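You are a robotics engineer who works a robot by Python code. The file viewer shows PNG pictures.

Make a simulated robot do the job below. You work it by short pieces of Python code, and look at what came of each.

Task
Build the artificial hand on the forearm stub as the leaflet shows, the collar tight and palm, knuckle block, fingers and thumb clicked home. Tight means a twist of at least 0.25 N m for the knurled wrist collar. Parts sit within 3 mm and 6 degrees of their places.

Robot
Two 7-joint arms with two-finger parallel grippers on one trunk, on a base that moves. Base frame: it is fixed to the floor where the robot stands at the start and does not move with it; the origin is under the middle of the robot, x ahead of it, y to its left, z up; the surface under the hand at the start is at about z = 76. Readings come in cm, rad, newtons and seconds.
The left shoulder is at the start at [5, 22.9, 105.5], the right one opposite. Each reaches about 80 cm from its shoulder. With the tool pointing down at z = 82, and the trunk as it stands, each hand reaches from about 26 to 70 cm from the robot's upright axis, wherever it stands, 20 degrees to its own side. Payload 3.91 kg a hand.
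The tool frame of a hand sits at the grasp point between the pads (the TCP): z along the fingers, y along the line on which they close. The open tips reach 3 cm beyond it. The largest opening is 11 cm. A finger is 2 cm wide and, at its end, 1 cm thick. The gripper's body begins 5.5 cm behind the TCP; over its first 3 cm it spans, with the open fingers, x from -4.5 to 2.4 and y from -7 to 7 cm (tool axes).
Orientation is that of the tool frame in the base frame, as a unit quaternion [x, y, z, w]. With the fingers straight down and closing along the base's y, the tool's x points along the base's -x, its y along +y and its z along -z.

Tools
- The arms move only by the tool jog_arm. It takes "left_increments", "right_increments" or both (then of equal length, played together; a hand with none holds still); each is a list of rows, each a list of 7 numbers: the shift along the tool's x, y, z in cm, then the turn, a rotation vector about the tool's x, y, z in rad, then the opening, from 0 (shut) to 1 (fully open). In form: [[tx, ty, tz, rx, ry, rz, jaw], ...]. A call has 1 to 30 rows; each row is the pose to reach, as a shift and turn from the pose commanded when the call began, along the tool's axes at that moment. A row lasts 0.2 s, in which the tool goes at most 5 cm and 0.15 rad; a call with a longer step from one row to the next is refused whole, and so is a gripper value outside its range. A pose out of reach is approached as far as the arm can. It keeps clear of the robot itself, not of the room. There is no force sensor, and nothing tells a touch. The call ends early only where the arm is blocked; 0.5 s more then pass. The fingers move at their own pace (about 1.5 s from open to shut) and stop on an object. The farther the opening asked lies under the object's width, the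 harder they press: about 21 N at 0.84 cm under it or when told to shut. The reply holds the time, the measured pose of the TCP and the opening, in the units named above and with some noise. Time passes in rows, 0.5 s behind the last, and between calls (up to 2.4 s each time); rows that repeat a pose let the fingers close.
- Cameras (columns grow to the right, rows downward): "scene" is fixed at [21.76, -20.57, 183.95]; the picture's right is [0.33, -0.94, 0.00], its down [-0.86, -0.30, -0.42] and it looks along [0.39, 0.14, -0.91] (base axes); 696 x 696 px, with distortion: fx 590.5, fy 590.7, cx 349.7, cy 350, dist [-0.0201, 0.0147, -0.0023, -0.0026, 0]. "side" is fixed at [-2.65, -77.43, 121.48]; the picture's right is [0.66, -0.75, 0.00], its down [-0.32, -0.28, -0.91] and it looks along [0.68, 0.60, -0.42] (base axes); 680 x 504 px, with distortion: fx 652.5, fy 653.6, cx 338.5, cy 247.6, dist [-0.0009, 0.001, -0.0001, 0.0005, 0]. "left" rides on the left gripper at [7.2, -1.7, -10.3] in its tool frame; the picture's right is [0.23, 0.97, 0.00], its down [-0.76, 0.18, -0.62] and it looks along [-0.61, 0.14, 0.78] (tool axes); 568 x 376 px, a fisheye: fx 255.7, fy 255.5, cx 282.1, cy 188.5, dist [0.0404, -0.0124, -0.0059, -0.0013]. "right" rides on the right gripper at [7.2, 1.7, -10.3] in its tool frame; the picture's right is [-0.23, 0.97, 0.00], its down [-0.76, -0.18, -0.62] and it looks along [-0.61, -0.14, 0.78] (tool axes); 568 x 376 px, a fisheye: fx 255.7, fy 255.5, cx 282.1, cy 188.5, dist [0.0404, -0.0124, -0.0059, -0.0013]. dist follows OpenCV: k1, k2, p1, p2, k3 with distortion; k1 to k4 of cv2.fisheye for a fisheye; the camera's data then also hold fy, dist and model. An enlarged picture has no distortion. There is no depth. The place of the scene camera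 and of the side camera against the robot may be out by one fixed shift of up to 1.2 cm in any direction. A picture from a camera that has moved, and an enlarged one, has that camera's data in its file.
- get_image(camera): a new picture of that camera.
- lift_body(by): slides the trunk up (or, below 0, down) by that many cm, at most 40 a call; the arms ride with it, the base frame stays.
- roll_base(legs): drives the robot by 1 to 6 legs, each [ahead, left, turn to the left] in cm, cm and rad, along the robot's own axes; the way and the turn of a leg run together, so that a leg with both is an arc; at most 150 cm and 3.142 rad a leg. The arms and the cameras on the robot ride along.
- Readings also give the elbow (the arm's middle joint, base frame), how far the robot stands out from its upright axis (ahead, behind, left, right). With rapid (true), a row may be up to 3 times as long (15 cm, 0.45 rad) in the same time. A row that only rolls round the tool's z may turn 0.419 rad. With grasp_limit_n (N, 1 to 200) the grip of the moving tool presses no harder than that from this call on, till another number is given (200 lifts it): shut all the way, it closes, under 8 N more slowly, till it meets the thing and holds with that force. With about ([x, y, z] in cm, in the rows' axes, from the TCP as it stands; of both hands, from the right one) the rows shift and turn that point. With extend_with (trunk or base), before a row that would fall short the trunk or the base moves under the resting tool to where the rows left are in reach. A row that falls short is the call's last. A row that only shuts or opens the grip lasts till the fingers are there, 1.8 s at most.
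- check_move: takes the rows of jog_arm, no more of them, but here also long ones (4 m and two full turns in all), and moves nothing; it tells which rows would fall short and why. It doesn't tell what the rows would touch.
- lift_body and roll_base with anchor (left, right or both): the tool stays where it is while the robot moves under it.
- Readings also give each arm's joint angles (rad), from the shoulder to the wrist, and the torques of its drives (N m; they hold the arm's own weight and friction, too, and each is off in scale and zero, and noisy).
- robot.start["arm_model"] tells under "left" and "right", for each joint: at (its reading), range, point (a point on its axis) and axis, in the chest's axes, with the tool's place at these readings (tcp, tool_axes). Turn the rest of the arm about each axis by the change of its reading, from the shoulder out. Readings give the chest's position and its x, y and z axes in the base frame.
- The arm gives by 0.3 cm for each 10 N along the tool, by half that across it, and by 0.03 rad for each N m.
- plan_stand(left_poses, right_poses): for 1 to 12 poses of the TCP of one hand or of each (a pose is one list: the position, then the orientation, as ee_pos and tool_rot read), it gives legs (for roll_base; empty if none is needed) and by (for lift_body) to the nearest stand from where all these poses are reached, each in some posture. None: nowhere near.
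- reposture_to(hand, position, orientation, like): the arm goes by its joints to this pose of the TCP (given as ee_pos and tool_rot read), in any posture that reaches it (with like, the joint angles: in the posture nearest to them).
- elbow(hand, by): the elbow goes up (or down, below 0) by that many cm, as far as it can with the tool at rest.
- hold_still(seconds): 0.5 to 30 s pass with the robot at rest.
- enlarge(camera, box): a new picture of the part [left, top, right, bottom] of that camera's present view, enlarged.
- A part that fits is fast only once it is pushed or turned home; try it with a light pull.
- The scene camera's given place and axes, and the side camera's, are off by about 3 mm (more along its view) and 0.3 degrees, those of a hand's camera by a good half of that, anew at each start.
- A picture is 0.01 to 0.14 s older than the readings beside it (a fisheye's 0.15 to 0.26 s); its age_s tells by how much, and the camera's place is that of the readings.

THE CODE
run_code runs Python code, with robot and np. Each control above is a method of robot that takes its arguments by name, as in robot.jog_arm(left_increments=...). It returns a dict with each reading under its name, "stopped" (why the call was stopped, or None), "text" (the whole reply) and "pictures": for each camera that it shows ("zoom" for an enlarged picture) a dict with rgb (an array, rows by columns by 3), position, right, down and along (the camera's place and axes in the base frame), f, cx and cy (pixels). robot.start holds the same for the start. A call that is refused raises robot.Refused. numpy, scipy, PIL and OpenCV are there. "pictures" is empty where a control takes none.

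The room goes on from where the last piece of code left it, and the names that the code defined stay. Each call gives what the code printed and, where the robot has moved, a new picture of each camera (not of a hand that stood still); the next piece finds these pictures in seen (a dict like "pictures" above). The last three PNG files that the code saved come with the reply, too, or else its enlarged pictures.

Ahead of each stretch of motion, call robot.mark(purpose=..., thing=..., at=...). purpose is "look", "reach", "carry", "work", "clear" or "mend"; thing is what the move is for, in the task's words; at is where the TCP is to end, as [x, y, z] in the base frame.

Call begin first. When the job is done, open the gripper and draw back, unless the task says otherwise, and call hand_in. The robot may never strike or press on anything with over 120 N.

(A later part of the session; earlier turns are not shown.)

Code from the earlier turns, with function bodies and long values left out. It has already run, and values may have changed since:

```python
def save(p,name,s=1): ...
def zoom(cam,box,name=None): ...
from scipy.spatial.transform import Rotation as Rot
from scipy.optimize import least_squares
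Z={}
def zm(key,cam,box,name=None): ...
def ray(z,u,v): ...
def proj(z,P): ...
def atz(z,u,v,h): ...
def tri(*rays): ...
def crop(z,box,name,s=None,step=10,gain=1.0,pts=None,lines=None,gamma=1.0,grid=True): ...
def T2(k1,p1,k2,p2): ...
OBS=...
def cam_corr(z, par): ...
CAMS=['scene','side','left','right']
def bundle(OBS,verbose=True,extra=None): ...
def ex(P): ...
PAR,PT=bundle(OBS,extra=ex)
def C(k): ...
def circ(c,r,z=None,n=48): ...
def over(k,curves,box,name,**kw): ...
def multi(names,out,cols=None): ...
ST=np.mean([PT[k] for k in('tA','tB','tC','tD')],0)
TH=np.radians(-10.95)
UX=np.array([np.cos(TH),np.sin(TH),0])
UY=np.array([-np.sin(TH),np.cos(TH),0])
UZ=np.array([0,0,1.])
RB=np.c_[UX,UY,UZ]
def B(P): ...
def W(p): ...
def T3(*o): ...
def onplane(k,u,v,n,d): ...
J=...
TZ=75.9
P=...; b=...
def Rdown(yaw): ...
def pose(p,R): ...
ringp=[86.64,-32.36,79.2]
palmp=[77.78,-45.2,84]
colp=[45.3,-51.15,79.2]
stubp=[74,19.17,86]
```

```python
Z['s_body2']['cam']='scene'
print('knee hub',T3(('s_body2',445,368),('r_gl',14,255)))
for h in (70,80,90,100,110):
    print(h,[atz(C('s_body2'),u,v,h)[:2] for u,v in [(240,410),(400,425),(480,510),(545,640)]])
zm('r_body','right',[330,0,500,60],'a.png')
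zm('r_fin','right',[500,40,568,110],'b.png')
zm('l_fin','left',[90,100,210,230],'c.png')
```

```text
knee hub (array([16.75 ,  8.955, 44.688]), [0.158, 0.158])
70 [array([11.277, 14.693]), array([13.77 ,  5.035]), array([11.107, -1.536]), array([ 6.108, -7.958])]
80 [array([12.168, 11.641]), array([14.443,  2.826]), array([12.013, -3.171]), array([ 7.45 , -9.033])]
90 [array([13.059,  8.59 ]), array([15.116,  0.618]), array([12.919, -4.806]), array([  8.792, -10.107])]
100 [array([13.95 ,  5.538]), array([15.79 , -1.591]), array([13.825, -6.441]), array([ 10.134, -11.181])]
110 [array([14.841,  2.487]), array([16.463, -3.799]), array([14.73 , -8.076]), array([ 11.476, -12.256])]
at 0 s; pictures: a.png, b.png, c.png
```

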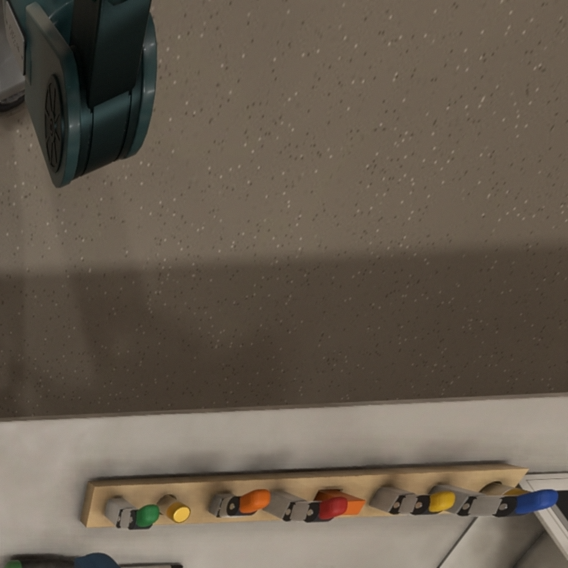

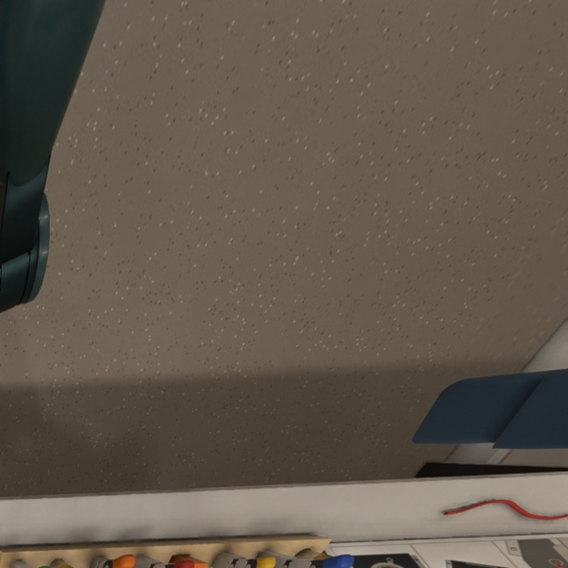

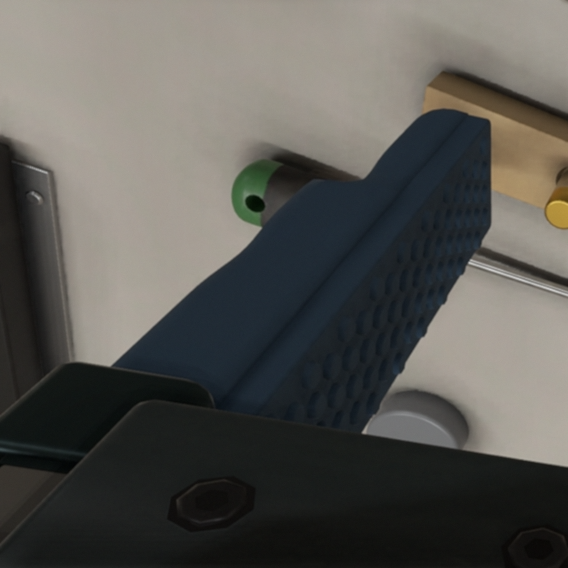

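```python
S0=robot.start
def Rq(q): return Rot.from_quat(q).as_matrix()
def intool(P,p,R): return (np.array(P)-p)@R
pl=np.array(S0['left_ee_pos']);Rl=Rq(S0['left_tool_rot'])
c=C('l_fin')
print('cam in tool',intool(c['position'],pl,Rl), intool(Z['l_fin']['position'],pl,Rl))
for n,(u,v) in dict(tipA=(490,120),tipB=(491,226),edgeA2=(245,413),edgeB2=(362,432)).items():
    print(n,intool(onplane(c,u,v,Rl[:,1],pl@Rl[:,1]-5.5),pl,Rl))
for n,(u,v) in dict(o1=(445,109),o2=(420,117),o3=(364,180),o4=(316,180),o5=(250,245),o6=(115,365),g1=(467,114),g2=(216,407)).items():
    print(n,intool(onplane(c,u,v,Rl[:,0],pl@Rl[:,0]+1.0),pl,Rl))
AM=S0['arm_model']
def fk(h,q):
    m=AM[h];R=np.eye(3);t=np.zeros(3);pts=[];axs=[]
    for i in range(7):
        p=np.array(m['point'][i]);a=np.array(m['axis'][i]);a=a/np.linalg.norm(a)
        pts.append(R@p+t);axs.append(R@a)
        Ri=Rot.from_rotvec(a*(q[i]-m['at'][i])).as_matrix()
        t=t+R@(p-Ri@p);R=R@Ri
    T=np.array(m['tool_axes']).T;U,_,Vt=np.linalg.svd(T);T=U@Vt
    return R@np.array(m['tcp'])+t,R@T,np.array(pts),np.array(axs)
def ik(h,p,R,q0,w=0.02,elb=None):
    rg=np.array(AM[h]['range'])
    def res(q):
        pp,RR,pts,_=fk(h,q)
        r=np.r_[pp-p,20*Rot.from_matrix(RR@R.T).as_rotvec(),w*(q-q0)]
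        return r
    s=least_squares(res,np.clip(q0,rg[:,0]+.051,rg[:,1]-.051),bounds=(rg[:,0]+.05,rg[:,1]-.05))
    return s.x,np.linalg.norm(s.fun[:6])
def torob(P,R,base,chz=105.5):
    Rb=Rot.from_rotvec([0,0,base[2]]).as_matrix()
    return Rb.T@(np.array(P)-[base[0],base[1],chz]),Rb.T@R
print(fk('left',S0['left_joint angles'])[0],fk('right',S0['right_joint angles'])[0])
```

```text
cam in tool [  7.13   -1.731 -10.332] [  7.23  -1.68 -10.31]
tipA [ 1.068 -5.5    2.67 ]
tipB [-0.849 -5.5    2.717]
edgeA2 [ 1.243 -5.5   -4.602]
edgeB2 [-0.833 -5.5   -2.579]
o1 [ 1.    -6.242  2.857]
o2 [ 1.    -6.459  2.393]
o3 [ 1.   -6.41  0.2 ]
o4 [ 1.    -6.906 -0.045]
o5 [ 1.    -6.884 -1.741]
o6 [ 1.    -6.95  -4.026]
g1 [ 1.    -5.905  2.85 ]
g2 [ 1.    -5.912 -4.349]
[36.891 19.4    1.372] [ 39.468 -13.247   7.328]
at 0 s; pictures: none, as the robot has not moved
```

```python
print('leaf2 top corner',B(onplane('s_l2',335,251,UY,54.6)))
LOG=[]
def show(r,h=None):
    for hh in (['left','right'] if h is None else [h]):
        p=np.array(r[hh+'_ee_pos']);R=Rq(r[hh+'_tool_rot']);Rb=RB.T@R
        print(hh,'bench',B(p),'cam yaw',round(np.degrees(np.arctan2(Rb[1,0],Rb[0,0])),2),'z',Rb[:,2],'open',r[hh+'_opening'],'\n  q',r[hh+'_joint angles'],'tau',r[hh+'_joint torques'],'elbow',B(r[hh+'_elbow']))
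    print('clock',r['clock'],'stopped',r['stopped'])
th=0.262;D=np.array([22.3,7.3])
V=np.array([[np.sin(th),-(1-np.cos(th))],[1-np.cos(th),np.sin(th)]])/th
leg=np.linalg.solve(V,D);print(leg)
robot.mark(purpose='reach',thing='blue ring',at=[86.6,-32.4,79.1])
r=robot.roll_base(legs=[[float(leg[0]),float(leg[1]),th]]);LAST=r
print(r['text']);show(r)
```

```text
leaf2 top corner [ 61.824  54.6   102.106]
[23.129  4.337]
clock: 2.0
left_ee_pos: [53.12, 35.69, 106.83]
left_tool_rot: [-0.132, 0.991, 0.0, -0.001]
left_opening: 10.97
left_joint angles: [1.951, 0.836, -1.339, 1.93, 2.018, -1.944, 1.211]
left_joint torques: [11.28, -1.03, 7.11, -2.63, 0.02, 0.03, 0.01]
left_elbow: [35.6, 56.99, 114.11]
right_ee_pos: [64.04, 4.91, 112.77]
right_tool_rot: [-0.132, 0.991, 0.0, 0.0]
right_opening: 11.0
right_joint angles: [2.042, 0.567, -1.325, 1.644, -1.094, 2.011, -1.906]
right_joint torques: [12.58, -0.01, 4.49, -2.69, 0.05, 0.06, -0.03]
right_elbow: [60.46, -21.69, 118.55]
trunk travel left (down, up): [-27.5, 22.8]
robot x, y, heading: [22.79, 7.18, 0.266]
stands out: [44.0, 29.5, 51.1, 44.7]
chest position: [22.49, 7.31, 105.51]
chest axes: [[0.9652, 0.2616, -0.0003], [-0.2616, 0.9652, -0.0001], [0.0003, 0.0002, 1.0]]
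left bench [ 45.373  45.13  106.83 ] cam yaw -153.88 z [-0.002 -0.001 -1.   ] open 10.97 
  q [1.951, 0.836, -1.339, 1.93, 2.018, -1.944, 1.211] tau [11.28, -1.03, 7.11, -2.63, 0.02, 0.03, 0.01] elbow [ 24.126  62.715 114.11 ]
right bench [ 61.941  16.985 112.77 ] cam yaw -153.88 z [ 0.  0. -1.] open 11.0 
  q [2.042, 0.567, -1.325, 1.644, -1.094, 2.011, -1.906] tau [12.58, -0.01, 4.49, -2.69, 0.05, 0.06, -0.03] elbow [ 63.479  -9.811 118.55 ]
clock 2.0 stopped None
at 2 s; pictures: scene, right, left, side
```

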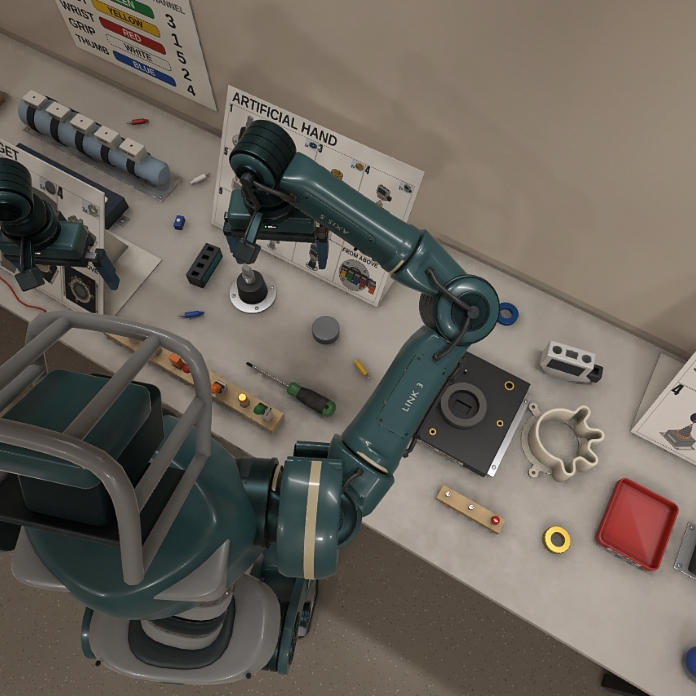

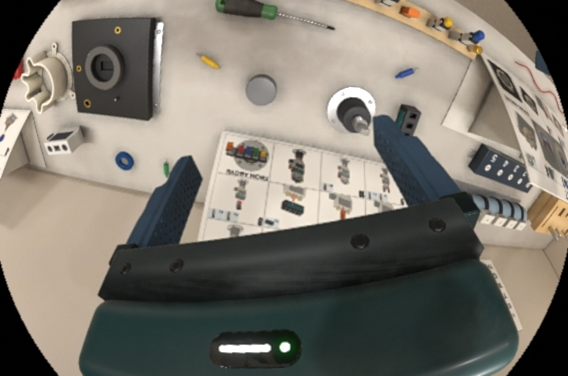

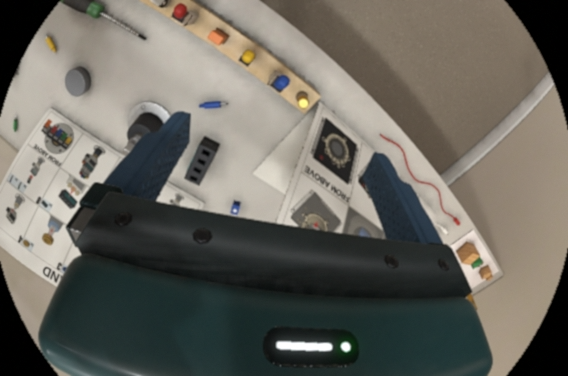

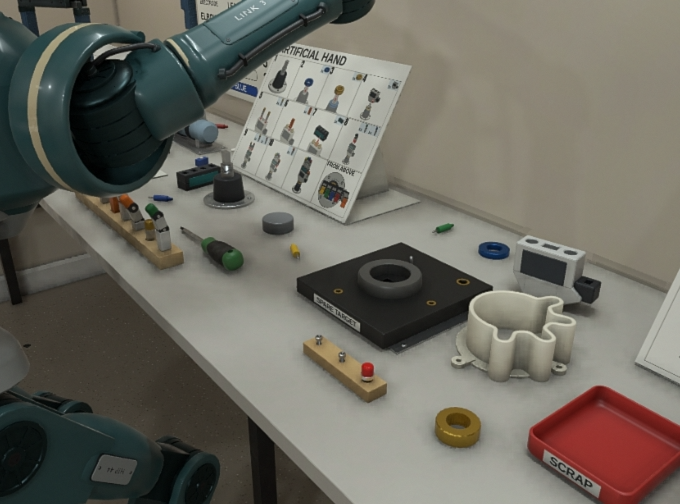

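```python
zm('r1_stub','right',[320,72,415,150]);zm('r1_ring','right',[95,125,175,190]);zm('r1_palm','right',[35,110,100,165])
```

```text
at 2 s; pictures: r1_stub.png, r1_ring.png, r1_palm.png
```

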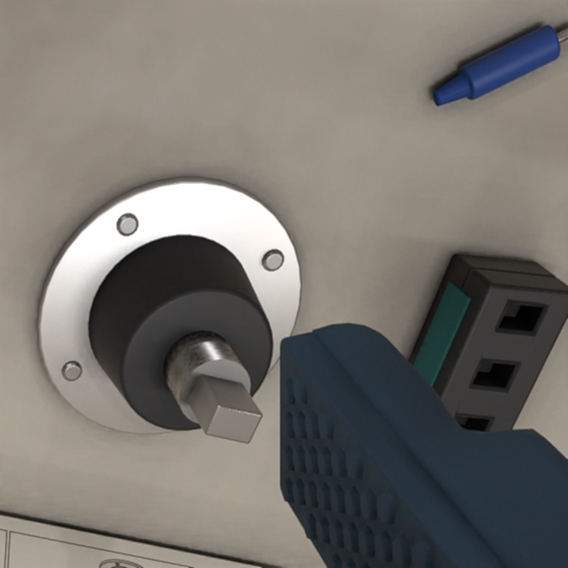

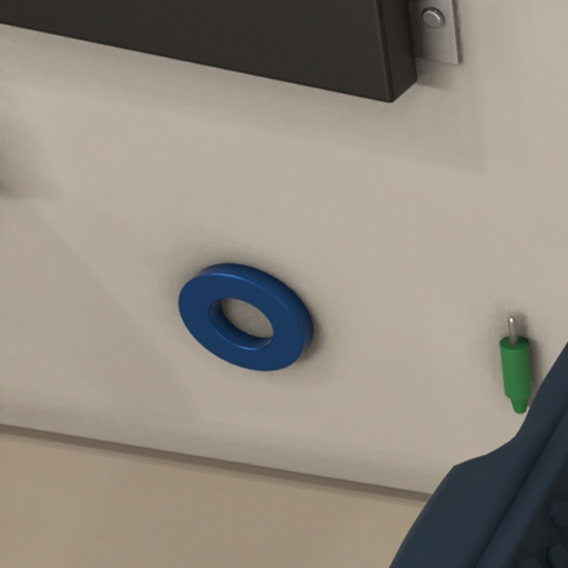

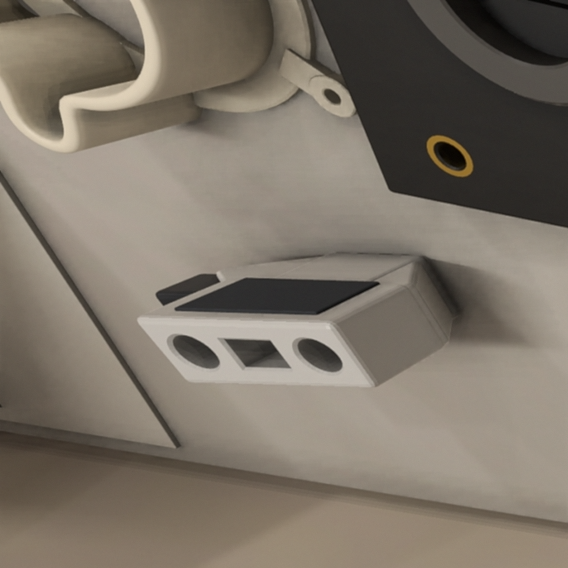

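```python
zm('l1_k','left',[150,90,245,190]);zm('l1_r','left',[225,35,320,125]);zm('r1_p','right',[65,15,170,125])
```

```text
at 2 s; pictures: l1_k.png, l1_r.png, r1_p.png
```

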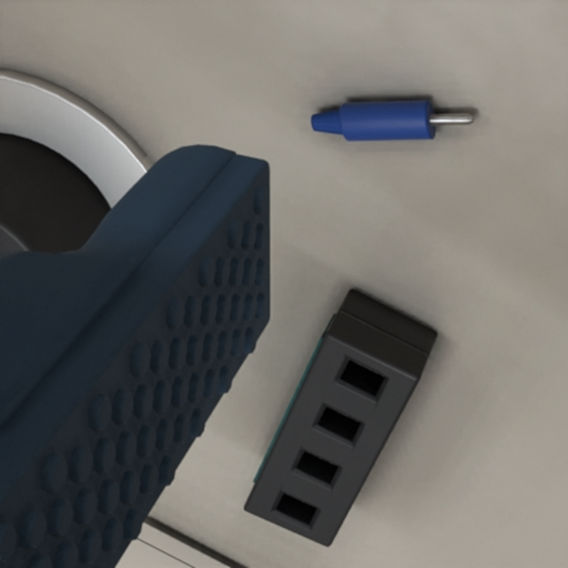

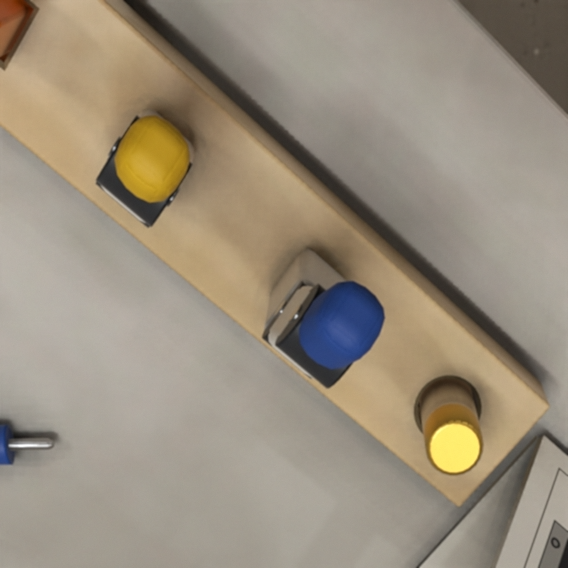

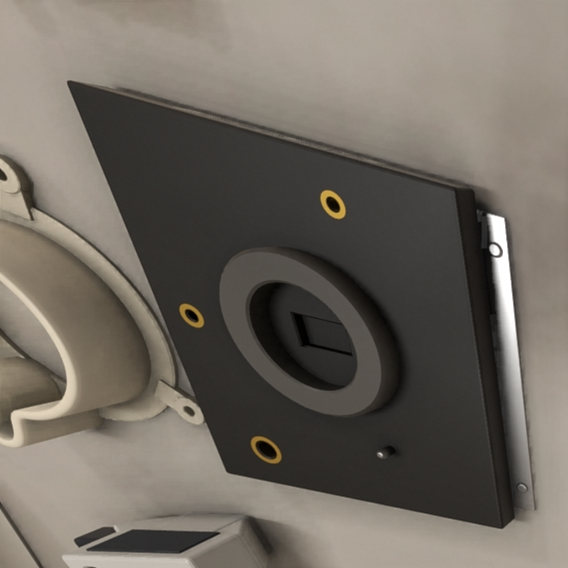

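```python
def add(n,*o): OBS.setdefault(n,[]).extend(o)
add('fs1',('r1_stub',273,260.5));add('fs2',('r1_stub',127.5,224.5));add('fs3',('r1_stub',71,371.5))
add('tC',('r1_stub',218,405));add('tD',('r1_stub',262.5,415));add('tA',('r1_stub',249,443.5));add('tB',('r1_stub',205,434))
add('k1',('r1_stub',521.5,318.5),('l1_k',362.5,379));add('k2',('r1_stub',494,375.5),('l1_k',339,425.5));add('k3',('l1_k',317,468.5));add('k4',('l1_k',296,509.5))
add('plugb',('r1_stub',436,97.5),('l1_k',312,122.5));add('plugt',('l1_k',473.5,118.5),('l1_r',53,442.5))
add('pin1',('l1_r',454.5,447.5));add('ring',('r1_ring',241,323.5))
add('ph1',('r1_palm',317.5,354.5));add('ph2',('r1_palm',193.5,351.5))
add('g1',('r1_p',333,204.5));add('g2',('r1_p',191.5,316));add('g3',('r1_p',266,449.5),('r1_palm',450,156.5));add('gp',('r1_p',380,455))
OBS.pop('rk1',None)
def shotkey(z): return (z['cam'],)+tuple(np.round(z['position'],2))+tuple(np.round(z['along'],4))
def cam_corr(z,par,shot=True):
    dp,dr=par[z['cam']]
    R=np.c_[z['right'],z['down'],z['along']]
    U,_,Vt=np.linalg.svd(R);R=U@Vt
    R2=R@Rot.from_rotvec(dr).as_matrix()
    c=dict(z);c['position']=np.array(z['position'])+R@dp
    if z['cam'] in('scene','side'): c['position']=c['position']+par['shift']
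    elif shot and shotkey(z) in par.get('shots',{}):
        s=par['shots'][shotkey(z)];c['position']=c['position']+s[:3];R2=Rot.from_rotvec(s[3:]).as_matrix()@R2
    c['right'],c['down'],c['along']=R2.T
    return c
def bundle(OBS,verbose=True,extra=None):
    names=list(OBS)
    keys=sorted({k for n in names for k,_,_ in OBS[n]})
    shots=sorted({shotkey(Z[k]) for k in keys if Z[k]['cam'] in('left','right')})
    ns=len(shots)
    P0=np.array([PT[n] if n in PT else tri(*[ray(C(k),u,v) for k,u,v in OBS[n]])[0] for n in names])
    byk={k:[(i,u,v) for i,n in enumerate(names) for kk,u,v in OBS[n] if kk==k] for k in keys}
    byk={k:(np.array([a[0] for a in v]),np.array([a[1:] for a in v])) for k,v in byk.items()}
    def unpack(x):
        par={c:(x[6*i:6*i+3],x[6*i+3:6*i+6]) for i,c in enumerate(CAMS)};par['shift']=x[24:27]
        par['shots']={s:x[27+6*i:33+6*i] for i,s in enumerate(shots)}
        return par,x[27+6*ns:].reshape(-1,3)
    def res(x):
        par,P=unpack(x);r=[]
        for k in keys:
            i,uv=byk[k];r.append(((np.atleast_2d(proj(cam_corr(Z[k],par),P[i]))-uv)/1.0).ravel())
        for c in CAMS:
            sp,sr=(0.25,0.004) if c in('scene','side') else (0.13,0.0025)
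            r+=[par[c][0]/sp,par[c][1]/sr]
        r.append(par['shift']/0.6)
        for s in shots: r+=[par['shots'][s][:3]/0.05,par['shots'][s][3:]/0.001]
        if extra: r.append(np.array(extra(dict(zip(names,P)))))
        return np.concatenate(r)
    s=least_squares(res,np.r_[np.zeros(27+6*ns),P0.ravel()],loss='soft_l1',f_scale=2,x_scale='jac')
    par,P=unpack(s.x);P=dict(zip(names,P))
    if verbose:
        print({k:v for k,v in par.items() if k!='shots'})
        for k,v in par['shots'].items(): print(k[:4],v[:3],v[3:]*1000)
        for n in names:
            e=[(k,np.round(proj(cam_corr(Z[k],par),P[n])-[u,v],1).tolist()) for k,u,v in OBS[n]]
            print(n,B(P[n]),[a for a in e if np.abs(a[1]).max()>1.2])
    return par,P
PAR,PT=bundle(OBS,extra=ex)

def Rcam(camdeg,tilt=0,side=0):
    # tool orientation in world; camdeg: bench direction of tool +x (camera side); tilt about tool y, side about tool x (deg)
    R=RB@Rot.from_euler('z',camdeg,degrees=True).as_matrix()@np.diag([1.,-1,-1])
    return R@Rot.from_euler('y',tilt,degrees=True).as_matrix()@Rot.from_euler('x',side,degrees=True).as_matrix()
CMD={h:[np.array(LAST[h+'_ee_pos']),Rdown(0.2646),1.0] for h in('left','right')}
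for h in CMD:
    CMD[h][0]=np.array(LAST['chest position'])+Rot.from_rotvec([0,0,0.2646]).as_matrix()@fk(h,LAST[h+'_joint angles'])[0]*0.5+0.5*(CMD[h][0]-np.array(LAST['chest position']))
print(CMD)
def path(h,wps,smooth=3):
    # wps: (p,R,jaw,v[cm/row][,w rad/row]); returns list of (p,R,jaw)
    p0,R0,j0=CMD[h];out=[]
    segs=[];t=0
    for w in wps:
        p,R,j,v=w[:4];om=w[4] if len(w)>4 else 0.135
        p=p0 if p is None else np.array(p,float);R=R0 if R is None else R;j=j0 if j is None else j
        rv=Rot.from_matrix(R0.T@R).as_rotvec()
        T=max(np.linalg.norm(p-p0)/v,np.linalg.norm(rv)/om,abs(j-j0)/0.15,1e-3)
        segs.append((t,T,p0,p,R0,rv,j0,j));t+=T;p0,R0,j0=p,R,j
    n=int(np.ceil(t))
    def at(s):
        s=min(max(s,0),t)
        for a,T,pa,pb,Ra,rv,ja,jb in segs:
            if s<=a+T+1e-9:
                f=(s-a)/T;return pa+f*(pb-pa),Ra@Rot.from_rotvec(f*rv).as_matrix(),ja+f*(jb-ja)
    for i in range(1,n+smooth):
        S=[at((i-k)*t/n) for k in range(smooth)]
        out.append((np.mean([s[0] for s in S],0),Rot.from_matrix([s[1] for s in S]).mean().as_matrix(),float(np.mean([s[2] for s in S]))))
    return out
def rows_of(h,P):
    p0,R0,_=CMD[h]
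    return [[float(x) for x in list(R0.T@(p-p0))+list(Rot.from_matrix(R0.T@R).as_rotvec())+[min(1,max(0,j))]] for p,R,j in P]
def play(h,P,quiet=False,**kw):
    global LAST
    while P:
        Q,P=P[:30],P[30:]
        r=robot.jog_arm(**{h+'_increments':rows_of(h,Q)},**kw);LAST=r
        LOG.append((h,Q[-1],{k:v for k,v in r.items() if k not in('pictures',)}))
        if r['stopped']:
            print('STOPPED',r['stopped']);print(r['text']);return r
        CMD[h]=list(Q[-1])
    if not quiet:
        show(r,h);print('  err bench',B(np.array(r[h+'_ee_pos'])-CMD[h][0]),'rot mrad',1000*B(Rot.from_matrix(Rq(r[h+'_tool_rot'])@CMD[h][1].T).as_rotvec()))
    return r
def check(h,P):
    if len(P)>30: P=[P[int(round(i))] for i in np.linspace(0,len(P)-1,30)]
    r=robot.check_move(**{h+'_increments':rows_of(h,P)});print(len(P),r['text'])
def grip(h,j,**kw):
    return play(h,[(CMD[h][0],CMD[h][1],j)],**kw)
ring=PT['ring'].copy()
P=path('right',[(W([88,-12,92]),Rcam(160),0.72,4.5),([ring[0],ring[1],83.5],Rcam(155),0.68,3)])
check('right',P)
```

```text
{'scene': (array([ 0.035, -0.065, -0.159]), array([-0.003,  0.002, -0.004])), 'side': (array([-0.079,  0.059,  0.074]), array([ 0.   , -0.003, -0.   ])), 'left': (array([-0.026,  0.058,  0.044]), array([-0.001,  0.   , -0.   ])), 'right': (array([-0.015, -0.076, -0.03 ]), array([0.   , 0.   , 0.002])), 'shift': array([-0.074,  0.307,  0.501])}
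('left', np.float64(29.56), np.float64(17.67), np.float64(117.26)) [ 0.048 -0.027  0.015] [-0.319 -0.668 -0.106]
('left', np.float64(46.6), np.float64(32.28), np.float64(117.34)) [-0.041  0.016 -0.014] [0.223 0.645 0.167]
('right', np.float64(32.3), np.float64(-11.54), np.float64(123.32)) [-0.042  0.028 -0.011] [0.912 0.939 0.2  ]
('right', np.float64(56.63), np.float64(4.83), np.float64(123.32)) [ 0.036 -0.019  0.007] [-0.436 -1.204 -0.38 ]
tA [69.562 33.642 85.87 ] []
tB [69.565 32.084 85.871] []
tC [68.524 32.078 85.87 ] []
tD [68.52  33.634 85.865] []
fs1 [66.108 35.737 76.695] []
fs2 [66.106 29.946 76.692] []
fs3 [71.912 29.914 76.692] []
k1 [65.382 44.373 79.26 ] []
k2 [67.58  44.634 79.264] []
k3 [69.761 44.902 79.264] []
k4 [71.924 45.166 79.262] []
pin2 [47.397 19.785 81.376] [('s_r2', [-1.5, 0.9]), ('d_r2', [1.5, 0.3])]
pin1 [47.456 51.065 81.372] [('d_r1', [3.8, -0.7])]
sdtip [54.814 24.808 76.494] []
plugb [59.74  38.775 76.552] [('d_r1', [-2.6, 0.2])]
plugt [56.38  42.714 76.524] [('s_stub', [0.0, 1.3]), ('l1_r', [0.2, 1.3])]
g1 [ 60.283 -13.684  78.547] []
g2 [ 68.089 -23.873  78.551] []
g3 [ 75.94  -22.301  78.542] []
gp [ 73.965 -13.71   79.792] []
col [ 54.237 -41.591  77.565] []
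sc1 [ 51.413 -21.265  78.597] []
sc2 [ 51.401 -25.877  78.603] []
ph1 [ 84.455 -26.842  84.118] []
ph2 [ 85.516 -32.341  84.12 ] []
ring [ 91.217 -15.314  76.893] []
{'left': [array([ 53.072,  35.686, 106.856]), array([[-0.965, -0.262,  0.   ],
       [-0.262,  0.965,  0.   ],
       [ 0.   ,  0.   , -1.   ]]), 1.0], 'right': [array([ 64.045,   4.878, 112.804]), array([[-0.965, -0.262,  0.   ],
       [-0.262,  0.965,  0.   ],
       [ 0.   ,  0.   , -1.   ]]), 1.0]}
16 every row is in reach
at 2 s; pictures: scene, side
```

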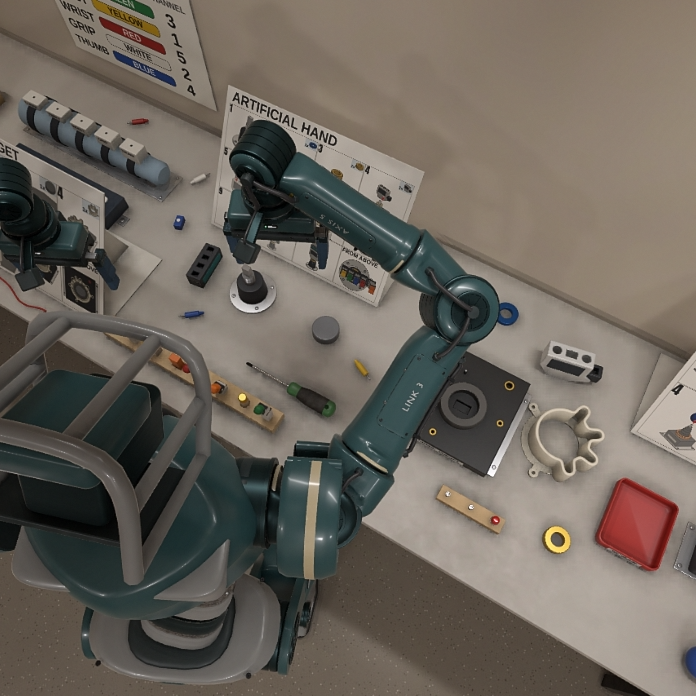

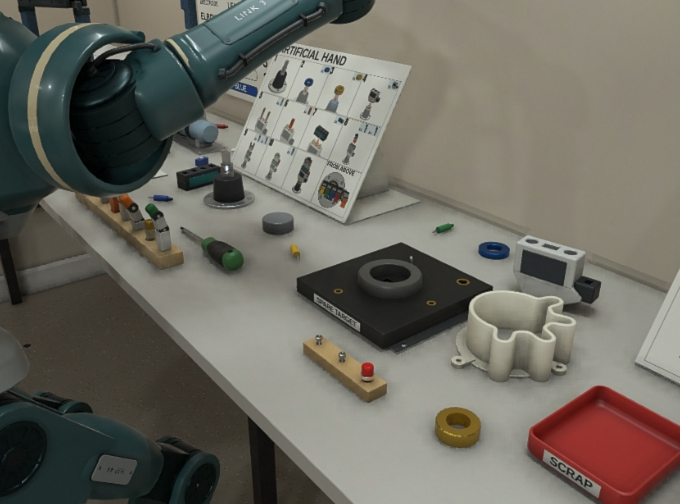

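```python
P=path('right',[(W([88,-12,92]),Rcam(160),0.72,4.5),([ring[0],ring[1],82.5],Rcam(155),0.66,3)])
r=play('right',P)
def fishproj(p,P):
    c=cam_corr(dict(p,cam='right'),PAR,shot=False) if False else p
    R=np.c_[p['right'],p['down'],p['along']];X=(np.atleast_2d(P)-p['position'])@R
    rr=np.hypot(X[:,0],X[:,1]);t=np.arctan2(rr,X[:,2])
    if p.get('model')=='fisheye':
        k=p['dist'];td=t*(1+k[0]*t**2+k[1]*t**4+k[2]*t**6+k[3]*t**8)
    else: td=np.tan(t)
    return np.c_[p['cx']+p['f']*td*X[:,0]/rr,p['cy']+p['f']*td*X[:,1]/rr]
def zat(key,cam,P,size=None,name=None):
    p=robot.get_image(camera=cam)['pictures'][cam]
    u,v=fishproj(p,P).mean(0);H,Wd=p['rgb'].shape[:2]
    w=size or {'scene':116,'side':113}.get(cam,95);hh=w if cam!='side' else w*504/680
    l=int(np.clip(u-w/2,0,Wd-w));t=int(np.clip(v-hh/2,0,H-hh))
    return zm(key,cam,[l,t,l+w,t+int(round(hh))],name)
zat('r2_ring','right',ring,110);zat('d2_ring','side',ring+[0,0,3],160)
```

```text
right bench [ 91.173 -15.178  82.67 ] cam yaw 155.06 z [ 0.002 -0.002 -1.   ] open 7.3 
  q [1.676, 1.026, -1.941, 0.901, -1.354, 1.386, -2.407] tau [13.84, -0.93, 3.96, -1.73, 0.04, 0.06, 0.02] elbow [ 62.4   -22.028 106.92 ]
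clock 6.0 stopped None
  err bench [-0.044  0.136  0.17 ] rot mrad [-2.23  -1.741  1.028]
at 6 s; pictures: scene, right, side, r2_ring.png, d2_ring.png
```

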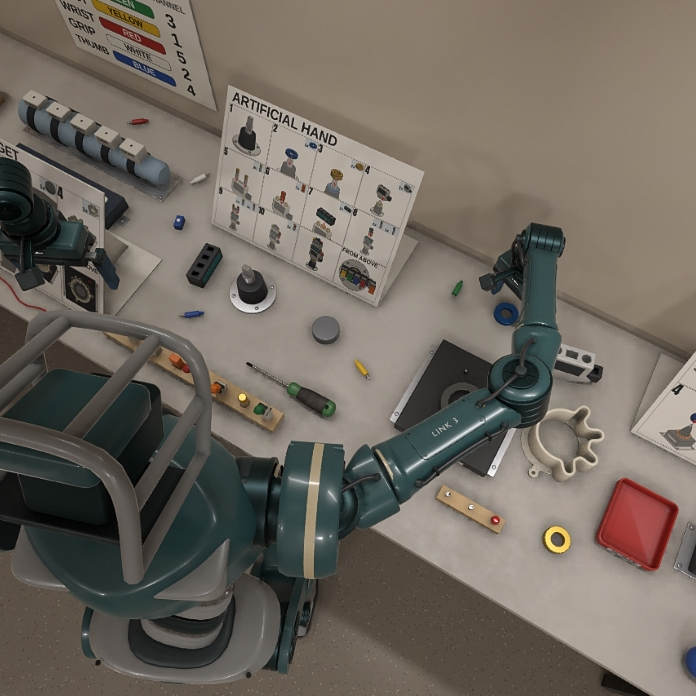

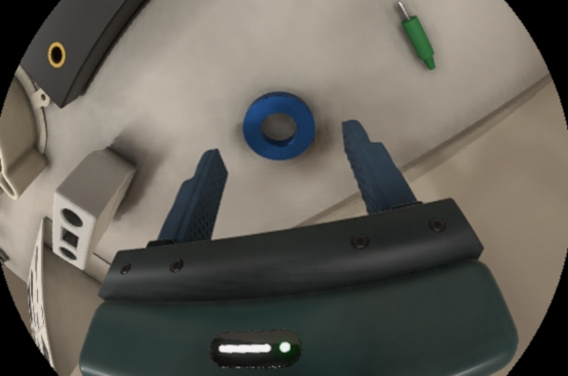

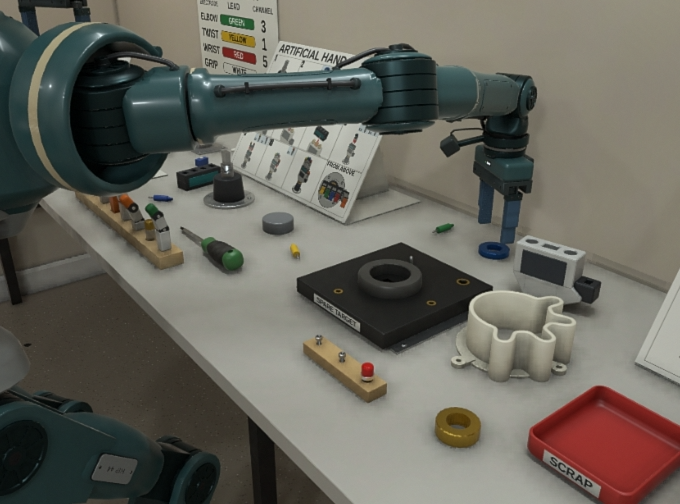

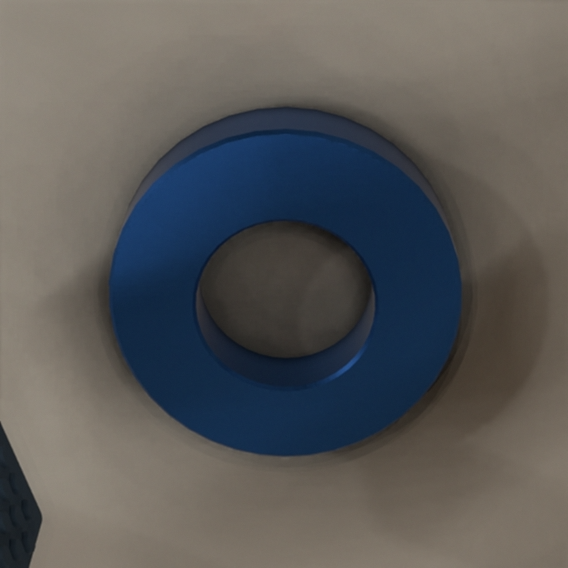

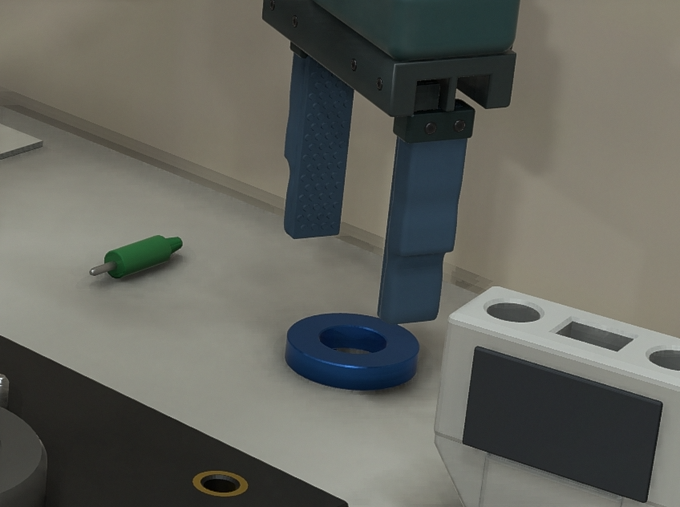

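```python
def meas(h,r=None):
    r=r or LAST;return np.array(r[h+'_ee_pos']),Rq(r[h+'_tool_rot']),r[h+'_opening']
def padlines(h,tip=3.0,r=None):
    p,R,o=meas(h,r);L=[]
    for s in(-1,1):
        y=s*o/2
        L.append(p+np.array([[1,y,-4],[1,y,tip],[-1,y,tip],[-1,y,-4]])@R.T)
        L.append(p+np.array([[1,y+s,0],[1,y+s,tip],[-1,y+s,tip],[-1,y+s,0]])@R.T)
    return L
over('d2_ring',padlines('right')+[circ(ring,2.5)],[250,130,480,400],'a.png',s=4,grid=False,gamma=.7)
over('r2_ring',[circ(ring,2.5),circ(ring,1.28),circ(ring,1.28,ring[2]-1),circ(ring,2.5,ring[2]-1)],[90,90,480,480],'b.png',s=2,grid=False,gamma=.6)
zm('r2_f','right',[190,105,400,215],'c.png')
over('r2_f',padlines('right'),[0,100,568,468],'c.png',s=2,grid=False,gamma=.6)
```

```text
at 6 s; pictures: a.png, b.png, c.png
```

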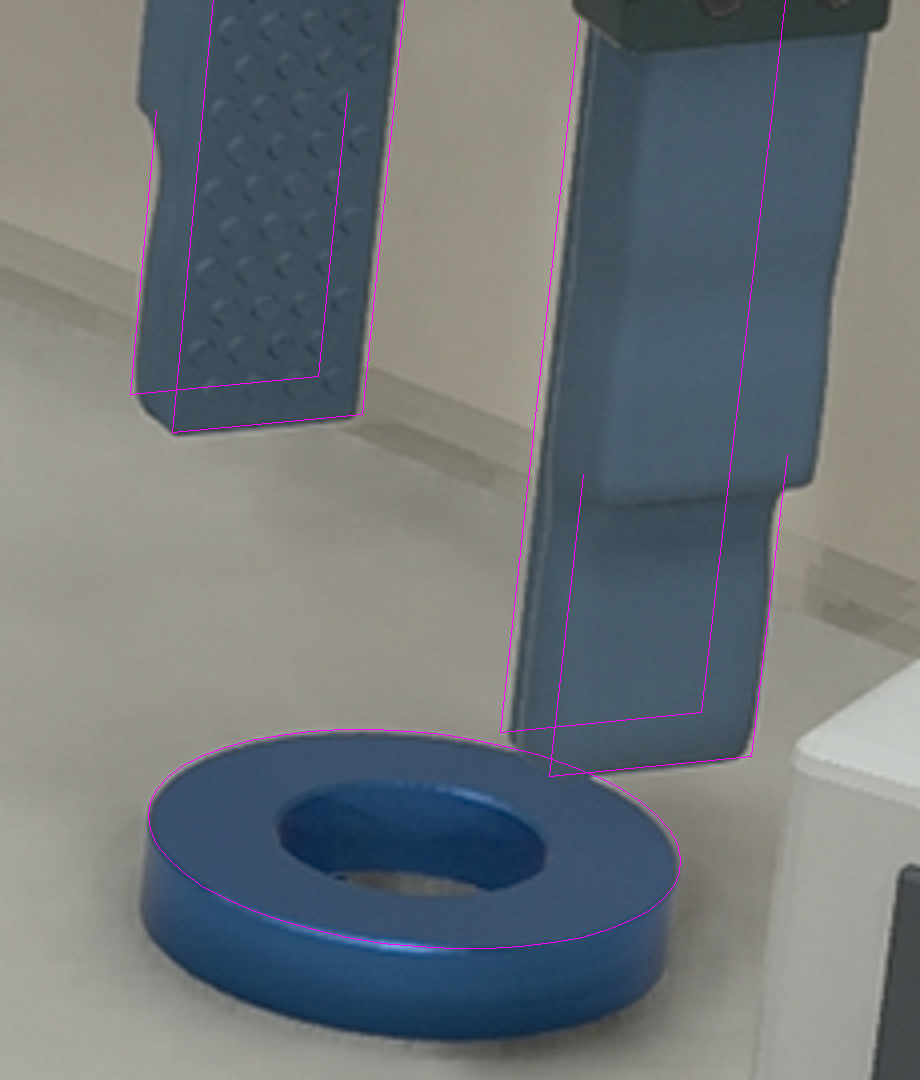

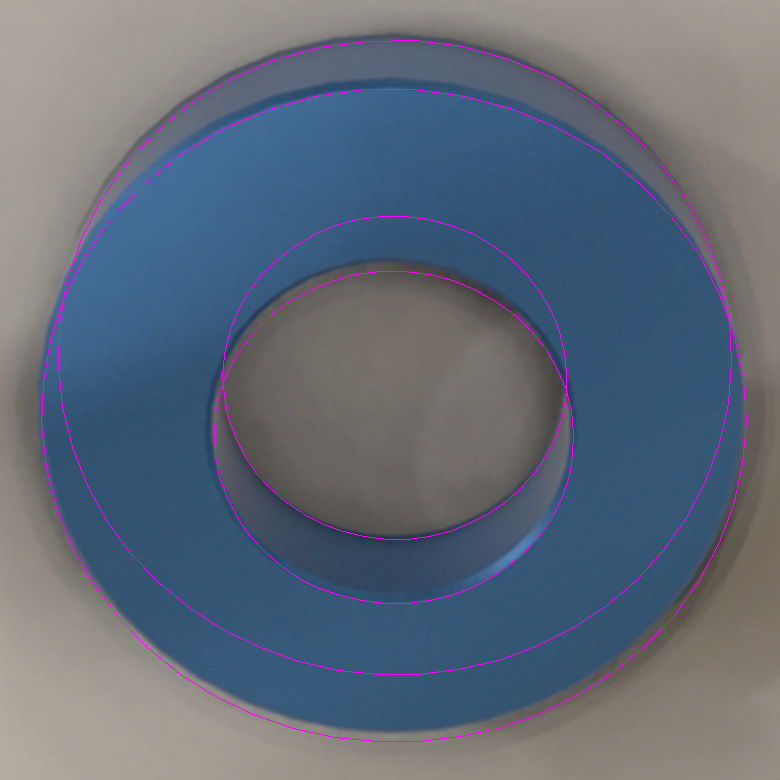

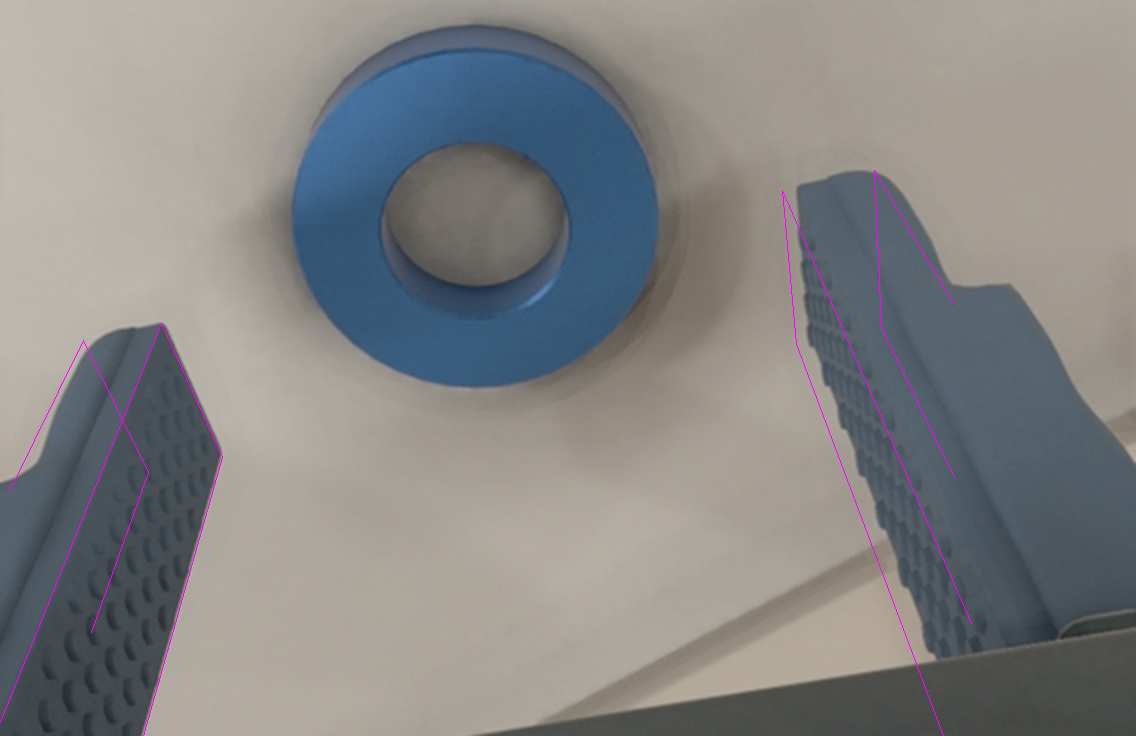

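```python
def rel(h,d,v=1.5,jaw=None,R=None):
    return (CMD[h][0]+W(d),R,jaw,v)
P=path('right',[rel('right',[0,-0.08,79.07-82.5],1.5,0.58)])
r=play('right',P)
r=grip('right',0.0)
zat('r3_ring','right',ring,150);zat('d3_ring','side',ring+[0,0,1])
```

```text
right bench [ 91.167 -15.148  79.13 ] cam yaw 155.06 z [ 0.001 -0.004 -1.   ] open 6.44 
  q [1.592, 1.011, -1.934, 0.873, -1.337, 1.316, -2.419] tau [13.87, -0.19, 3.83, -2.01, 0.07, 0.11, -0.01] elbow [ 62.747 -21.503 105.28 ]
clock 7.7 stopped None
  err bench [-0.05   0.245  0.06 ] rot mrad [-4.216 -1.496  1.028]
right bench [ 91.193 -15.174  79.14 ] cam yaw 155.06 z [ 0.001 -0.004 -1.   ] open 4.85 
  q [1.592, 1.011, -1.932, 0.871, -1.337, 1.316, -2.423] tau [13.19, 0.16, 4.0, -2.27, 0.06, 0.08, -0.07] elbow [ 62.747 -21.503 105.28 ]
clock 8.8 stopped None
  err bench [-0.025  0.22   0.07 ] rot mrad [-4.216 -1.496  1.028]
at 9 s; pictures: scene, right, side, r3_ring.png, d3_ring.png
```

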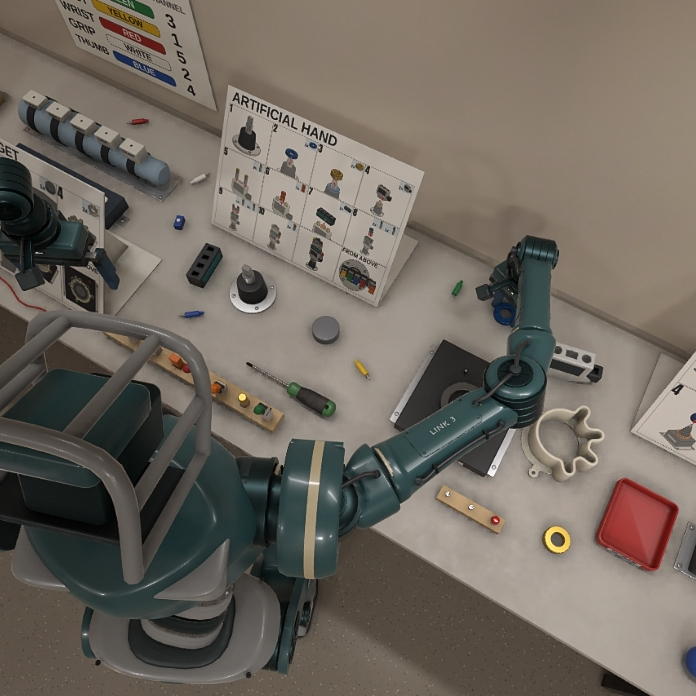

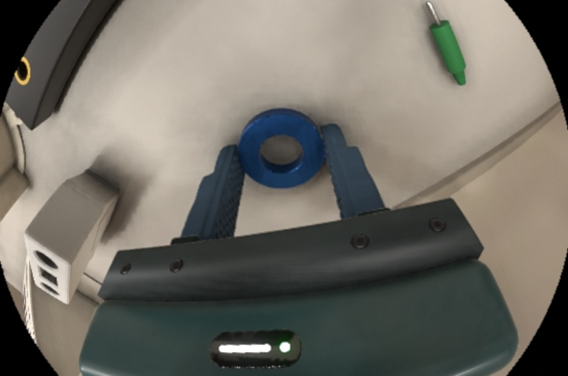

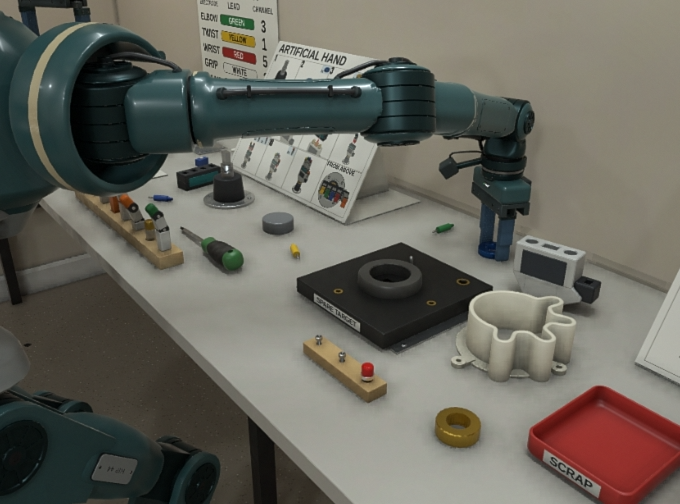

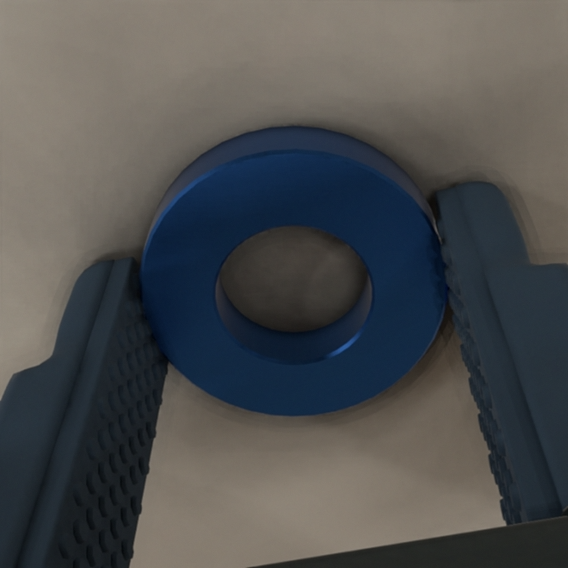

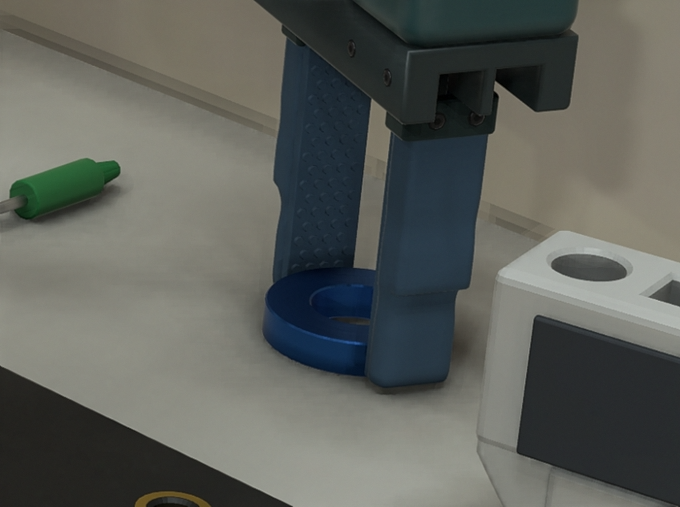

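```python
ST=np.mean([PT[k] for k in('tA','tB','tC','tD')],0);SB=B(ST);print(SB)
robot.mark(purpose='carry',thing='blue ring',at=[float(ST[0]),float(ST[1]),84.2])
P=path('right',[(W([90,-15,86]),None,None,2.5),(W([73,2,92]),Rcam(185),None,4.5),(W([SB[0],SB[1]-3,92]),Rcam(213),None,4.5),(W([SB[0],SB[1]-0.1,90.0]),Rcam(215),None,2)])
check('right',P)
r=play('right',P)
zat('r4','right',ST,150);zat('d4','side',ST);zat('s4','scene',ST)
```

```text
[69.043 32.86  85.869]
19 every row is in reach
right bench [68.889 32.721 90.06 ] cam yaw -144.7 z [ 0.004 -0.    -1.   ] open 4.85 
  q [1.765, 0.185, -1.766, 1.237, -1.342, 1.484, -2.276] tau [16.94, 1.53, 5.03, -1.65, 0.01, -0.01, 0.02] elbow [ 63.919   3.291 111.31 ]
clock 13.1 stopped None
  err bench [-0.154 -0.038  0.06 ] rot mrad [-0.28  -4.461  5.227]
at 13 s; pictures: scene, right, side, r4.png, d4.png, s4.png
```

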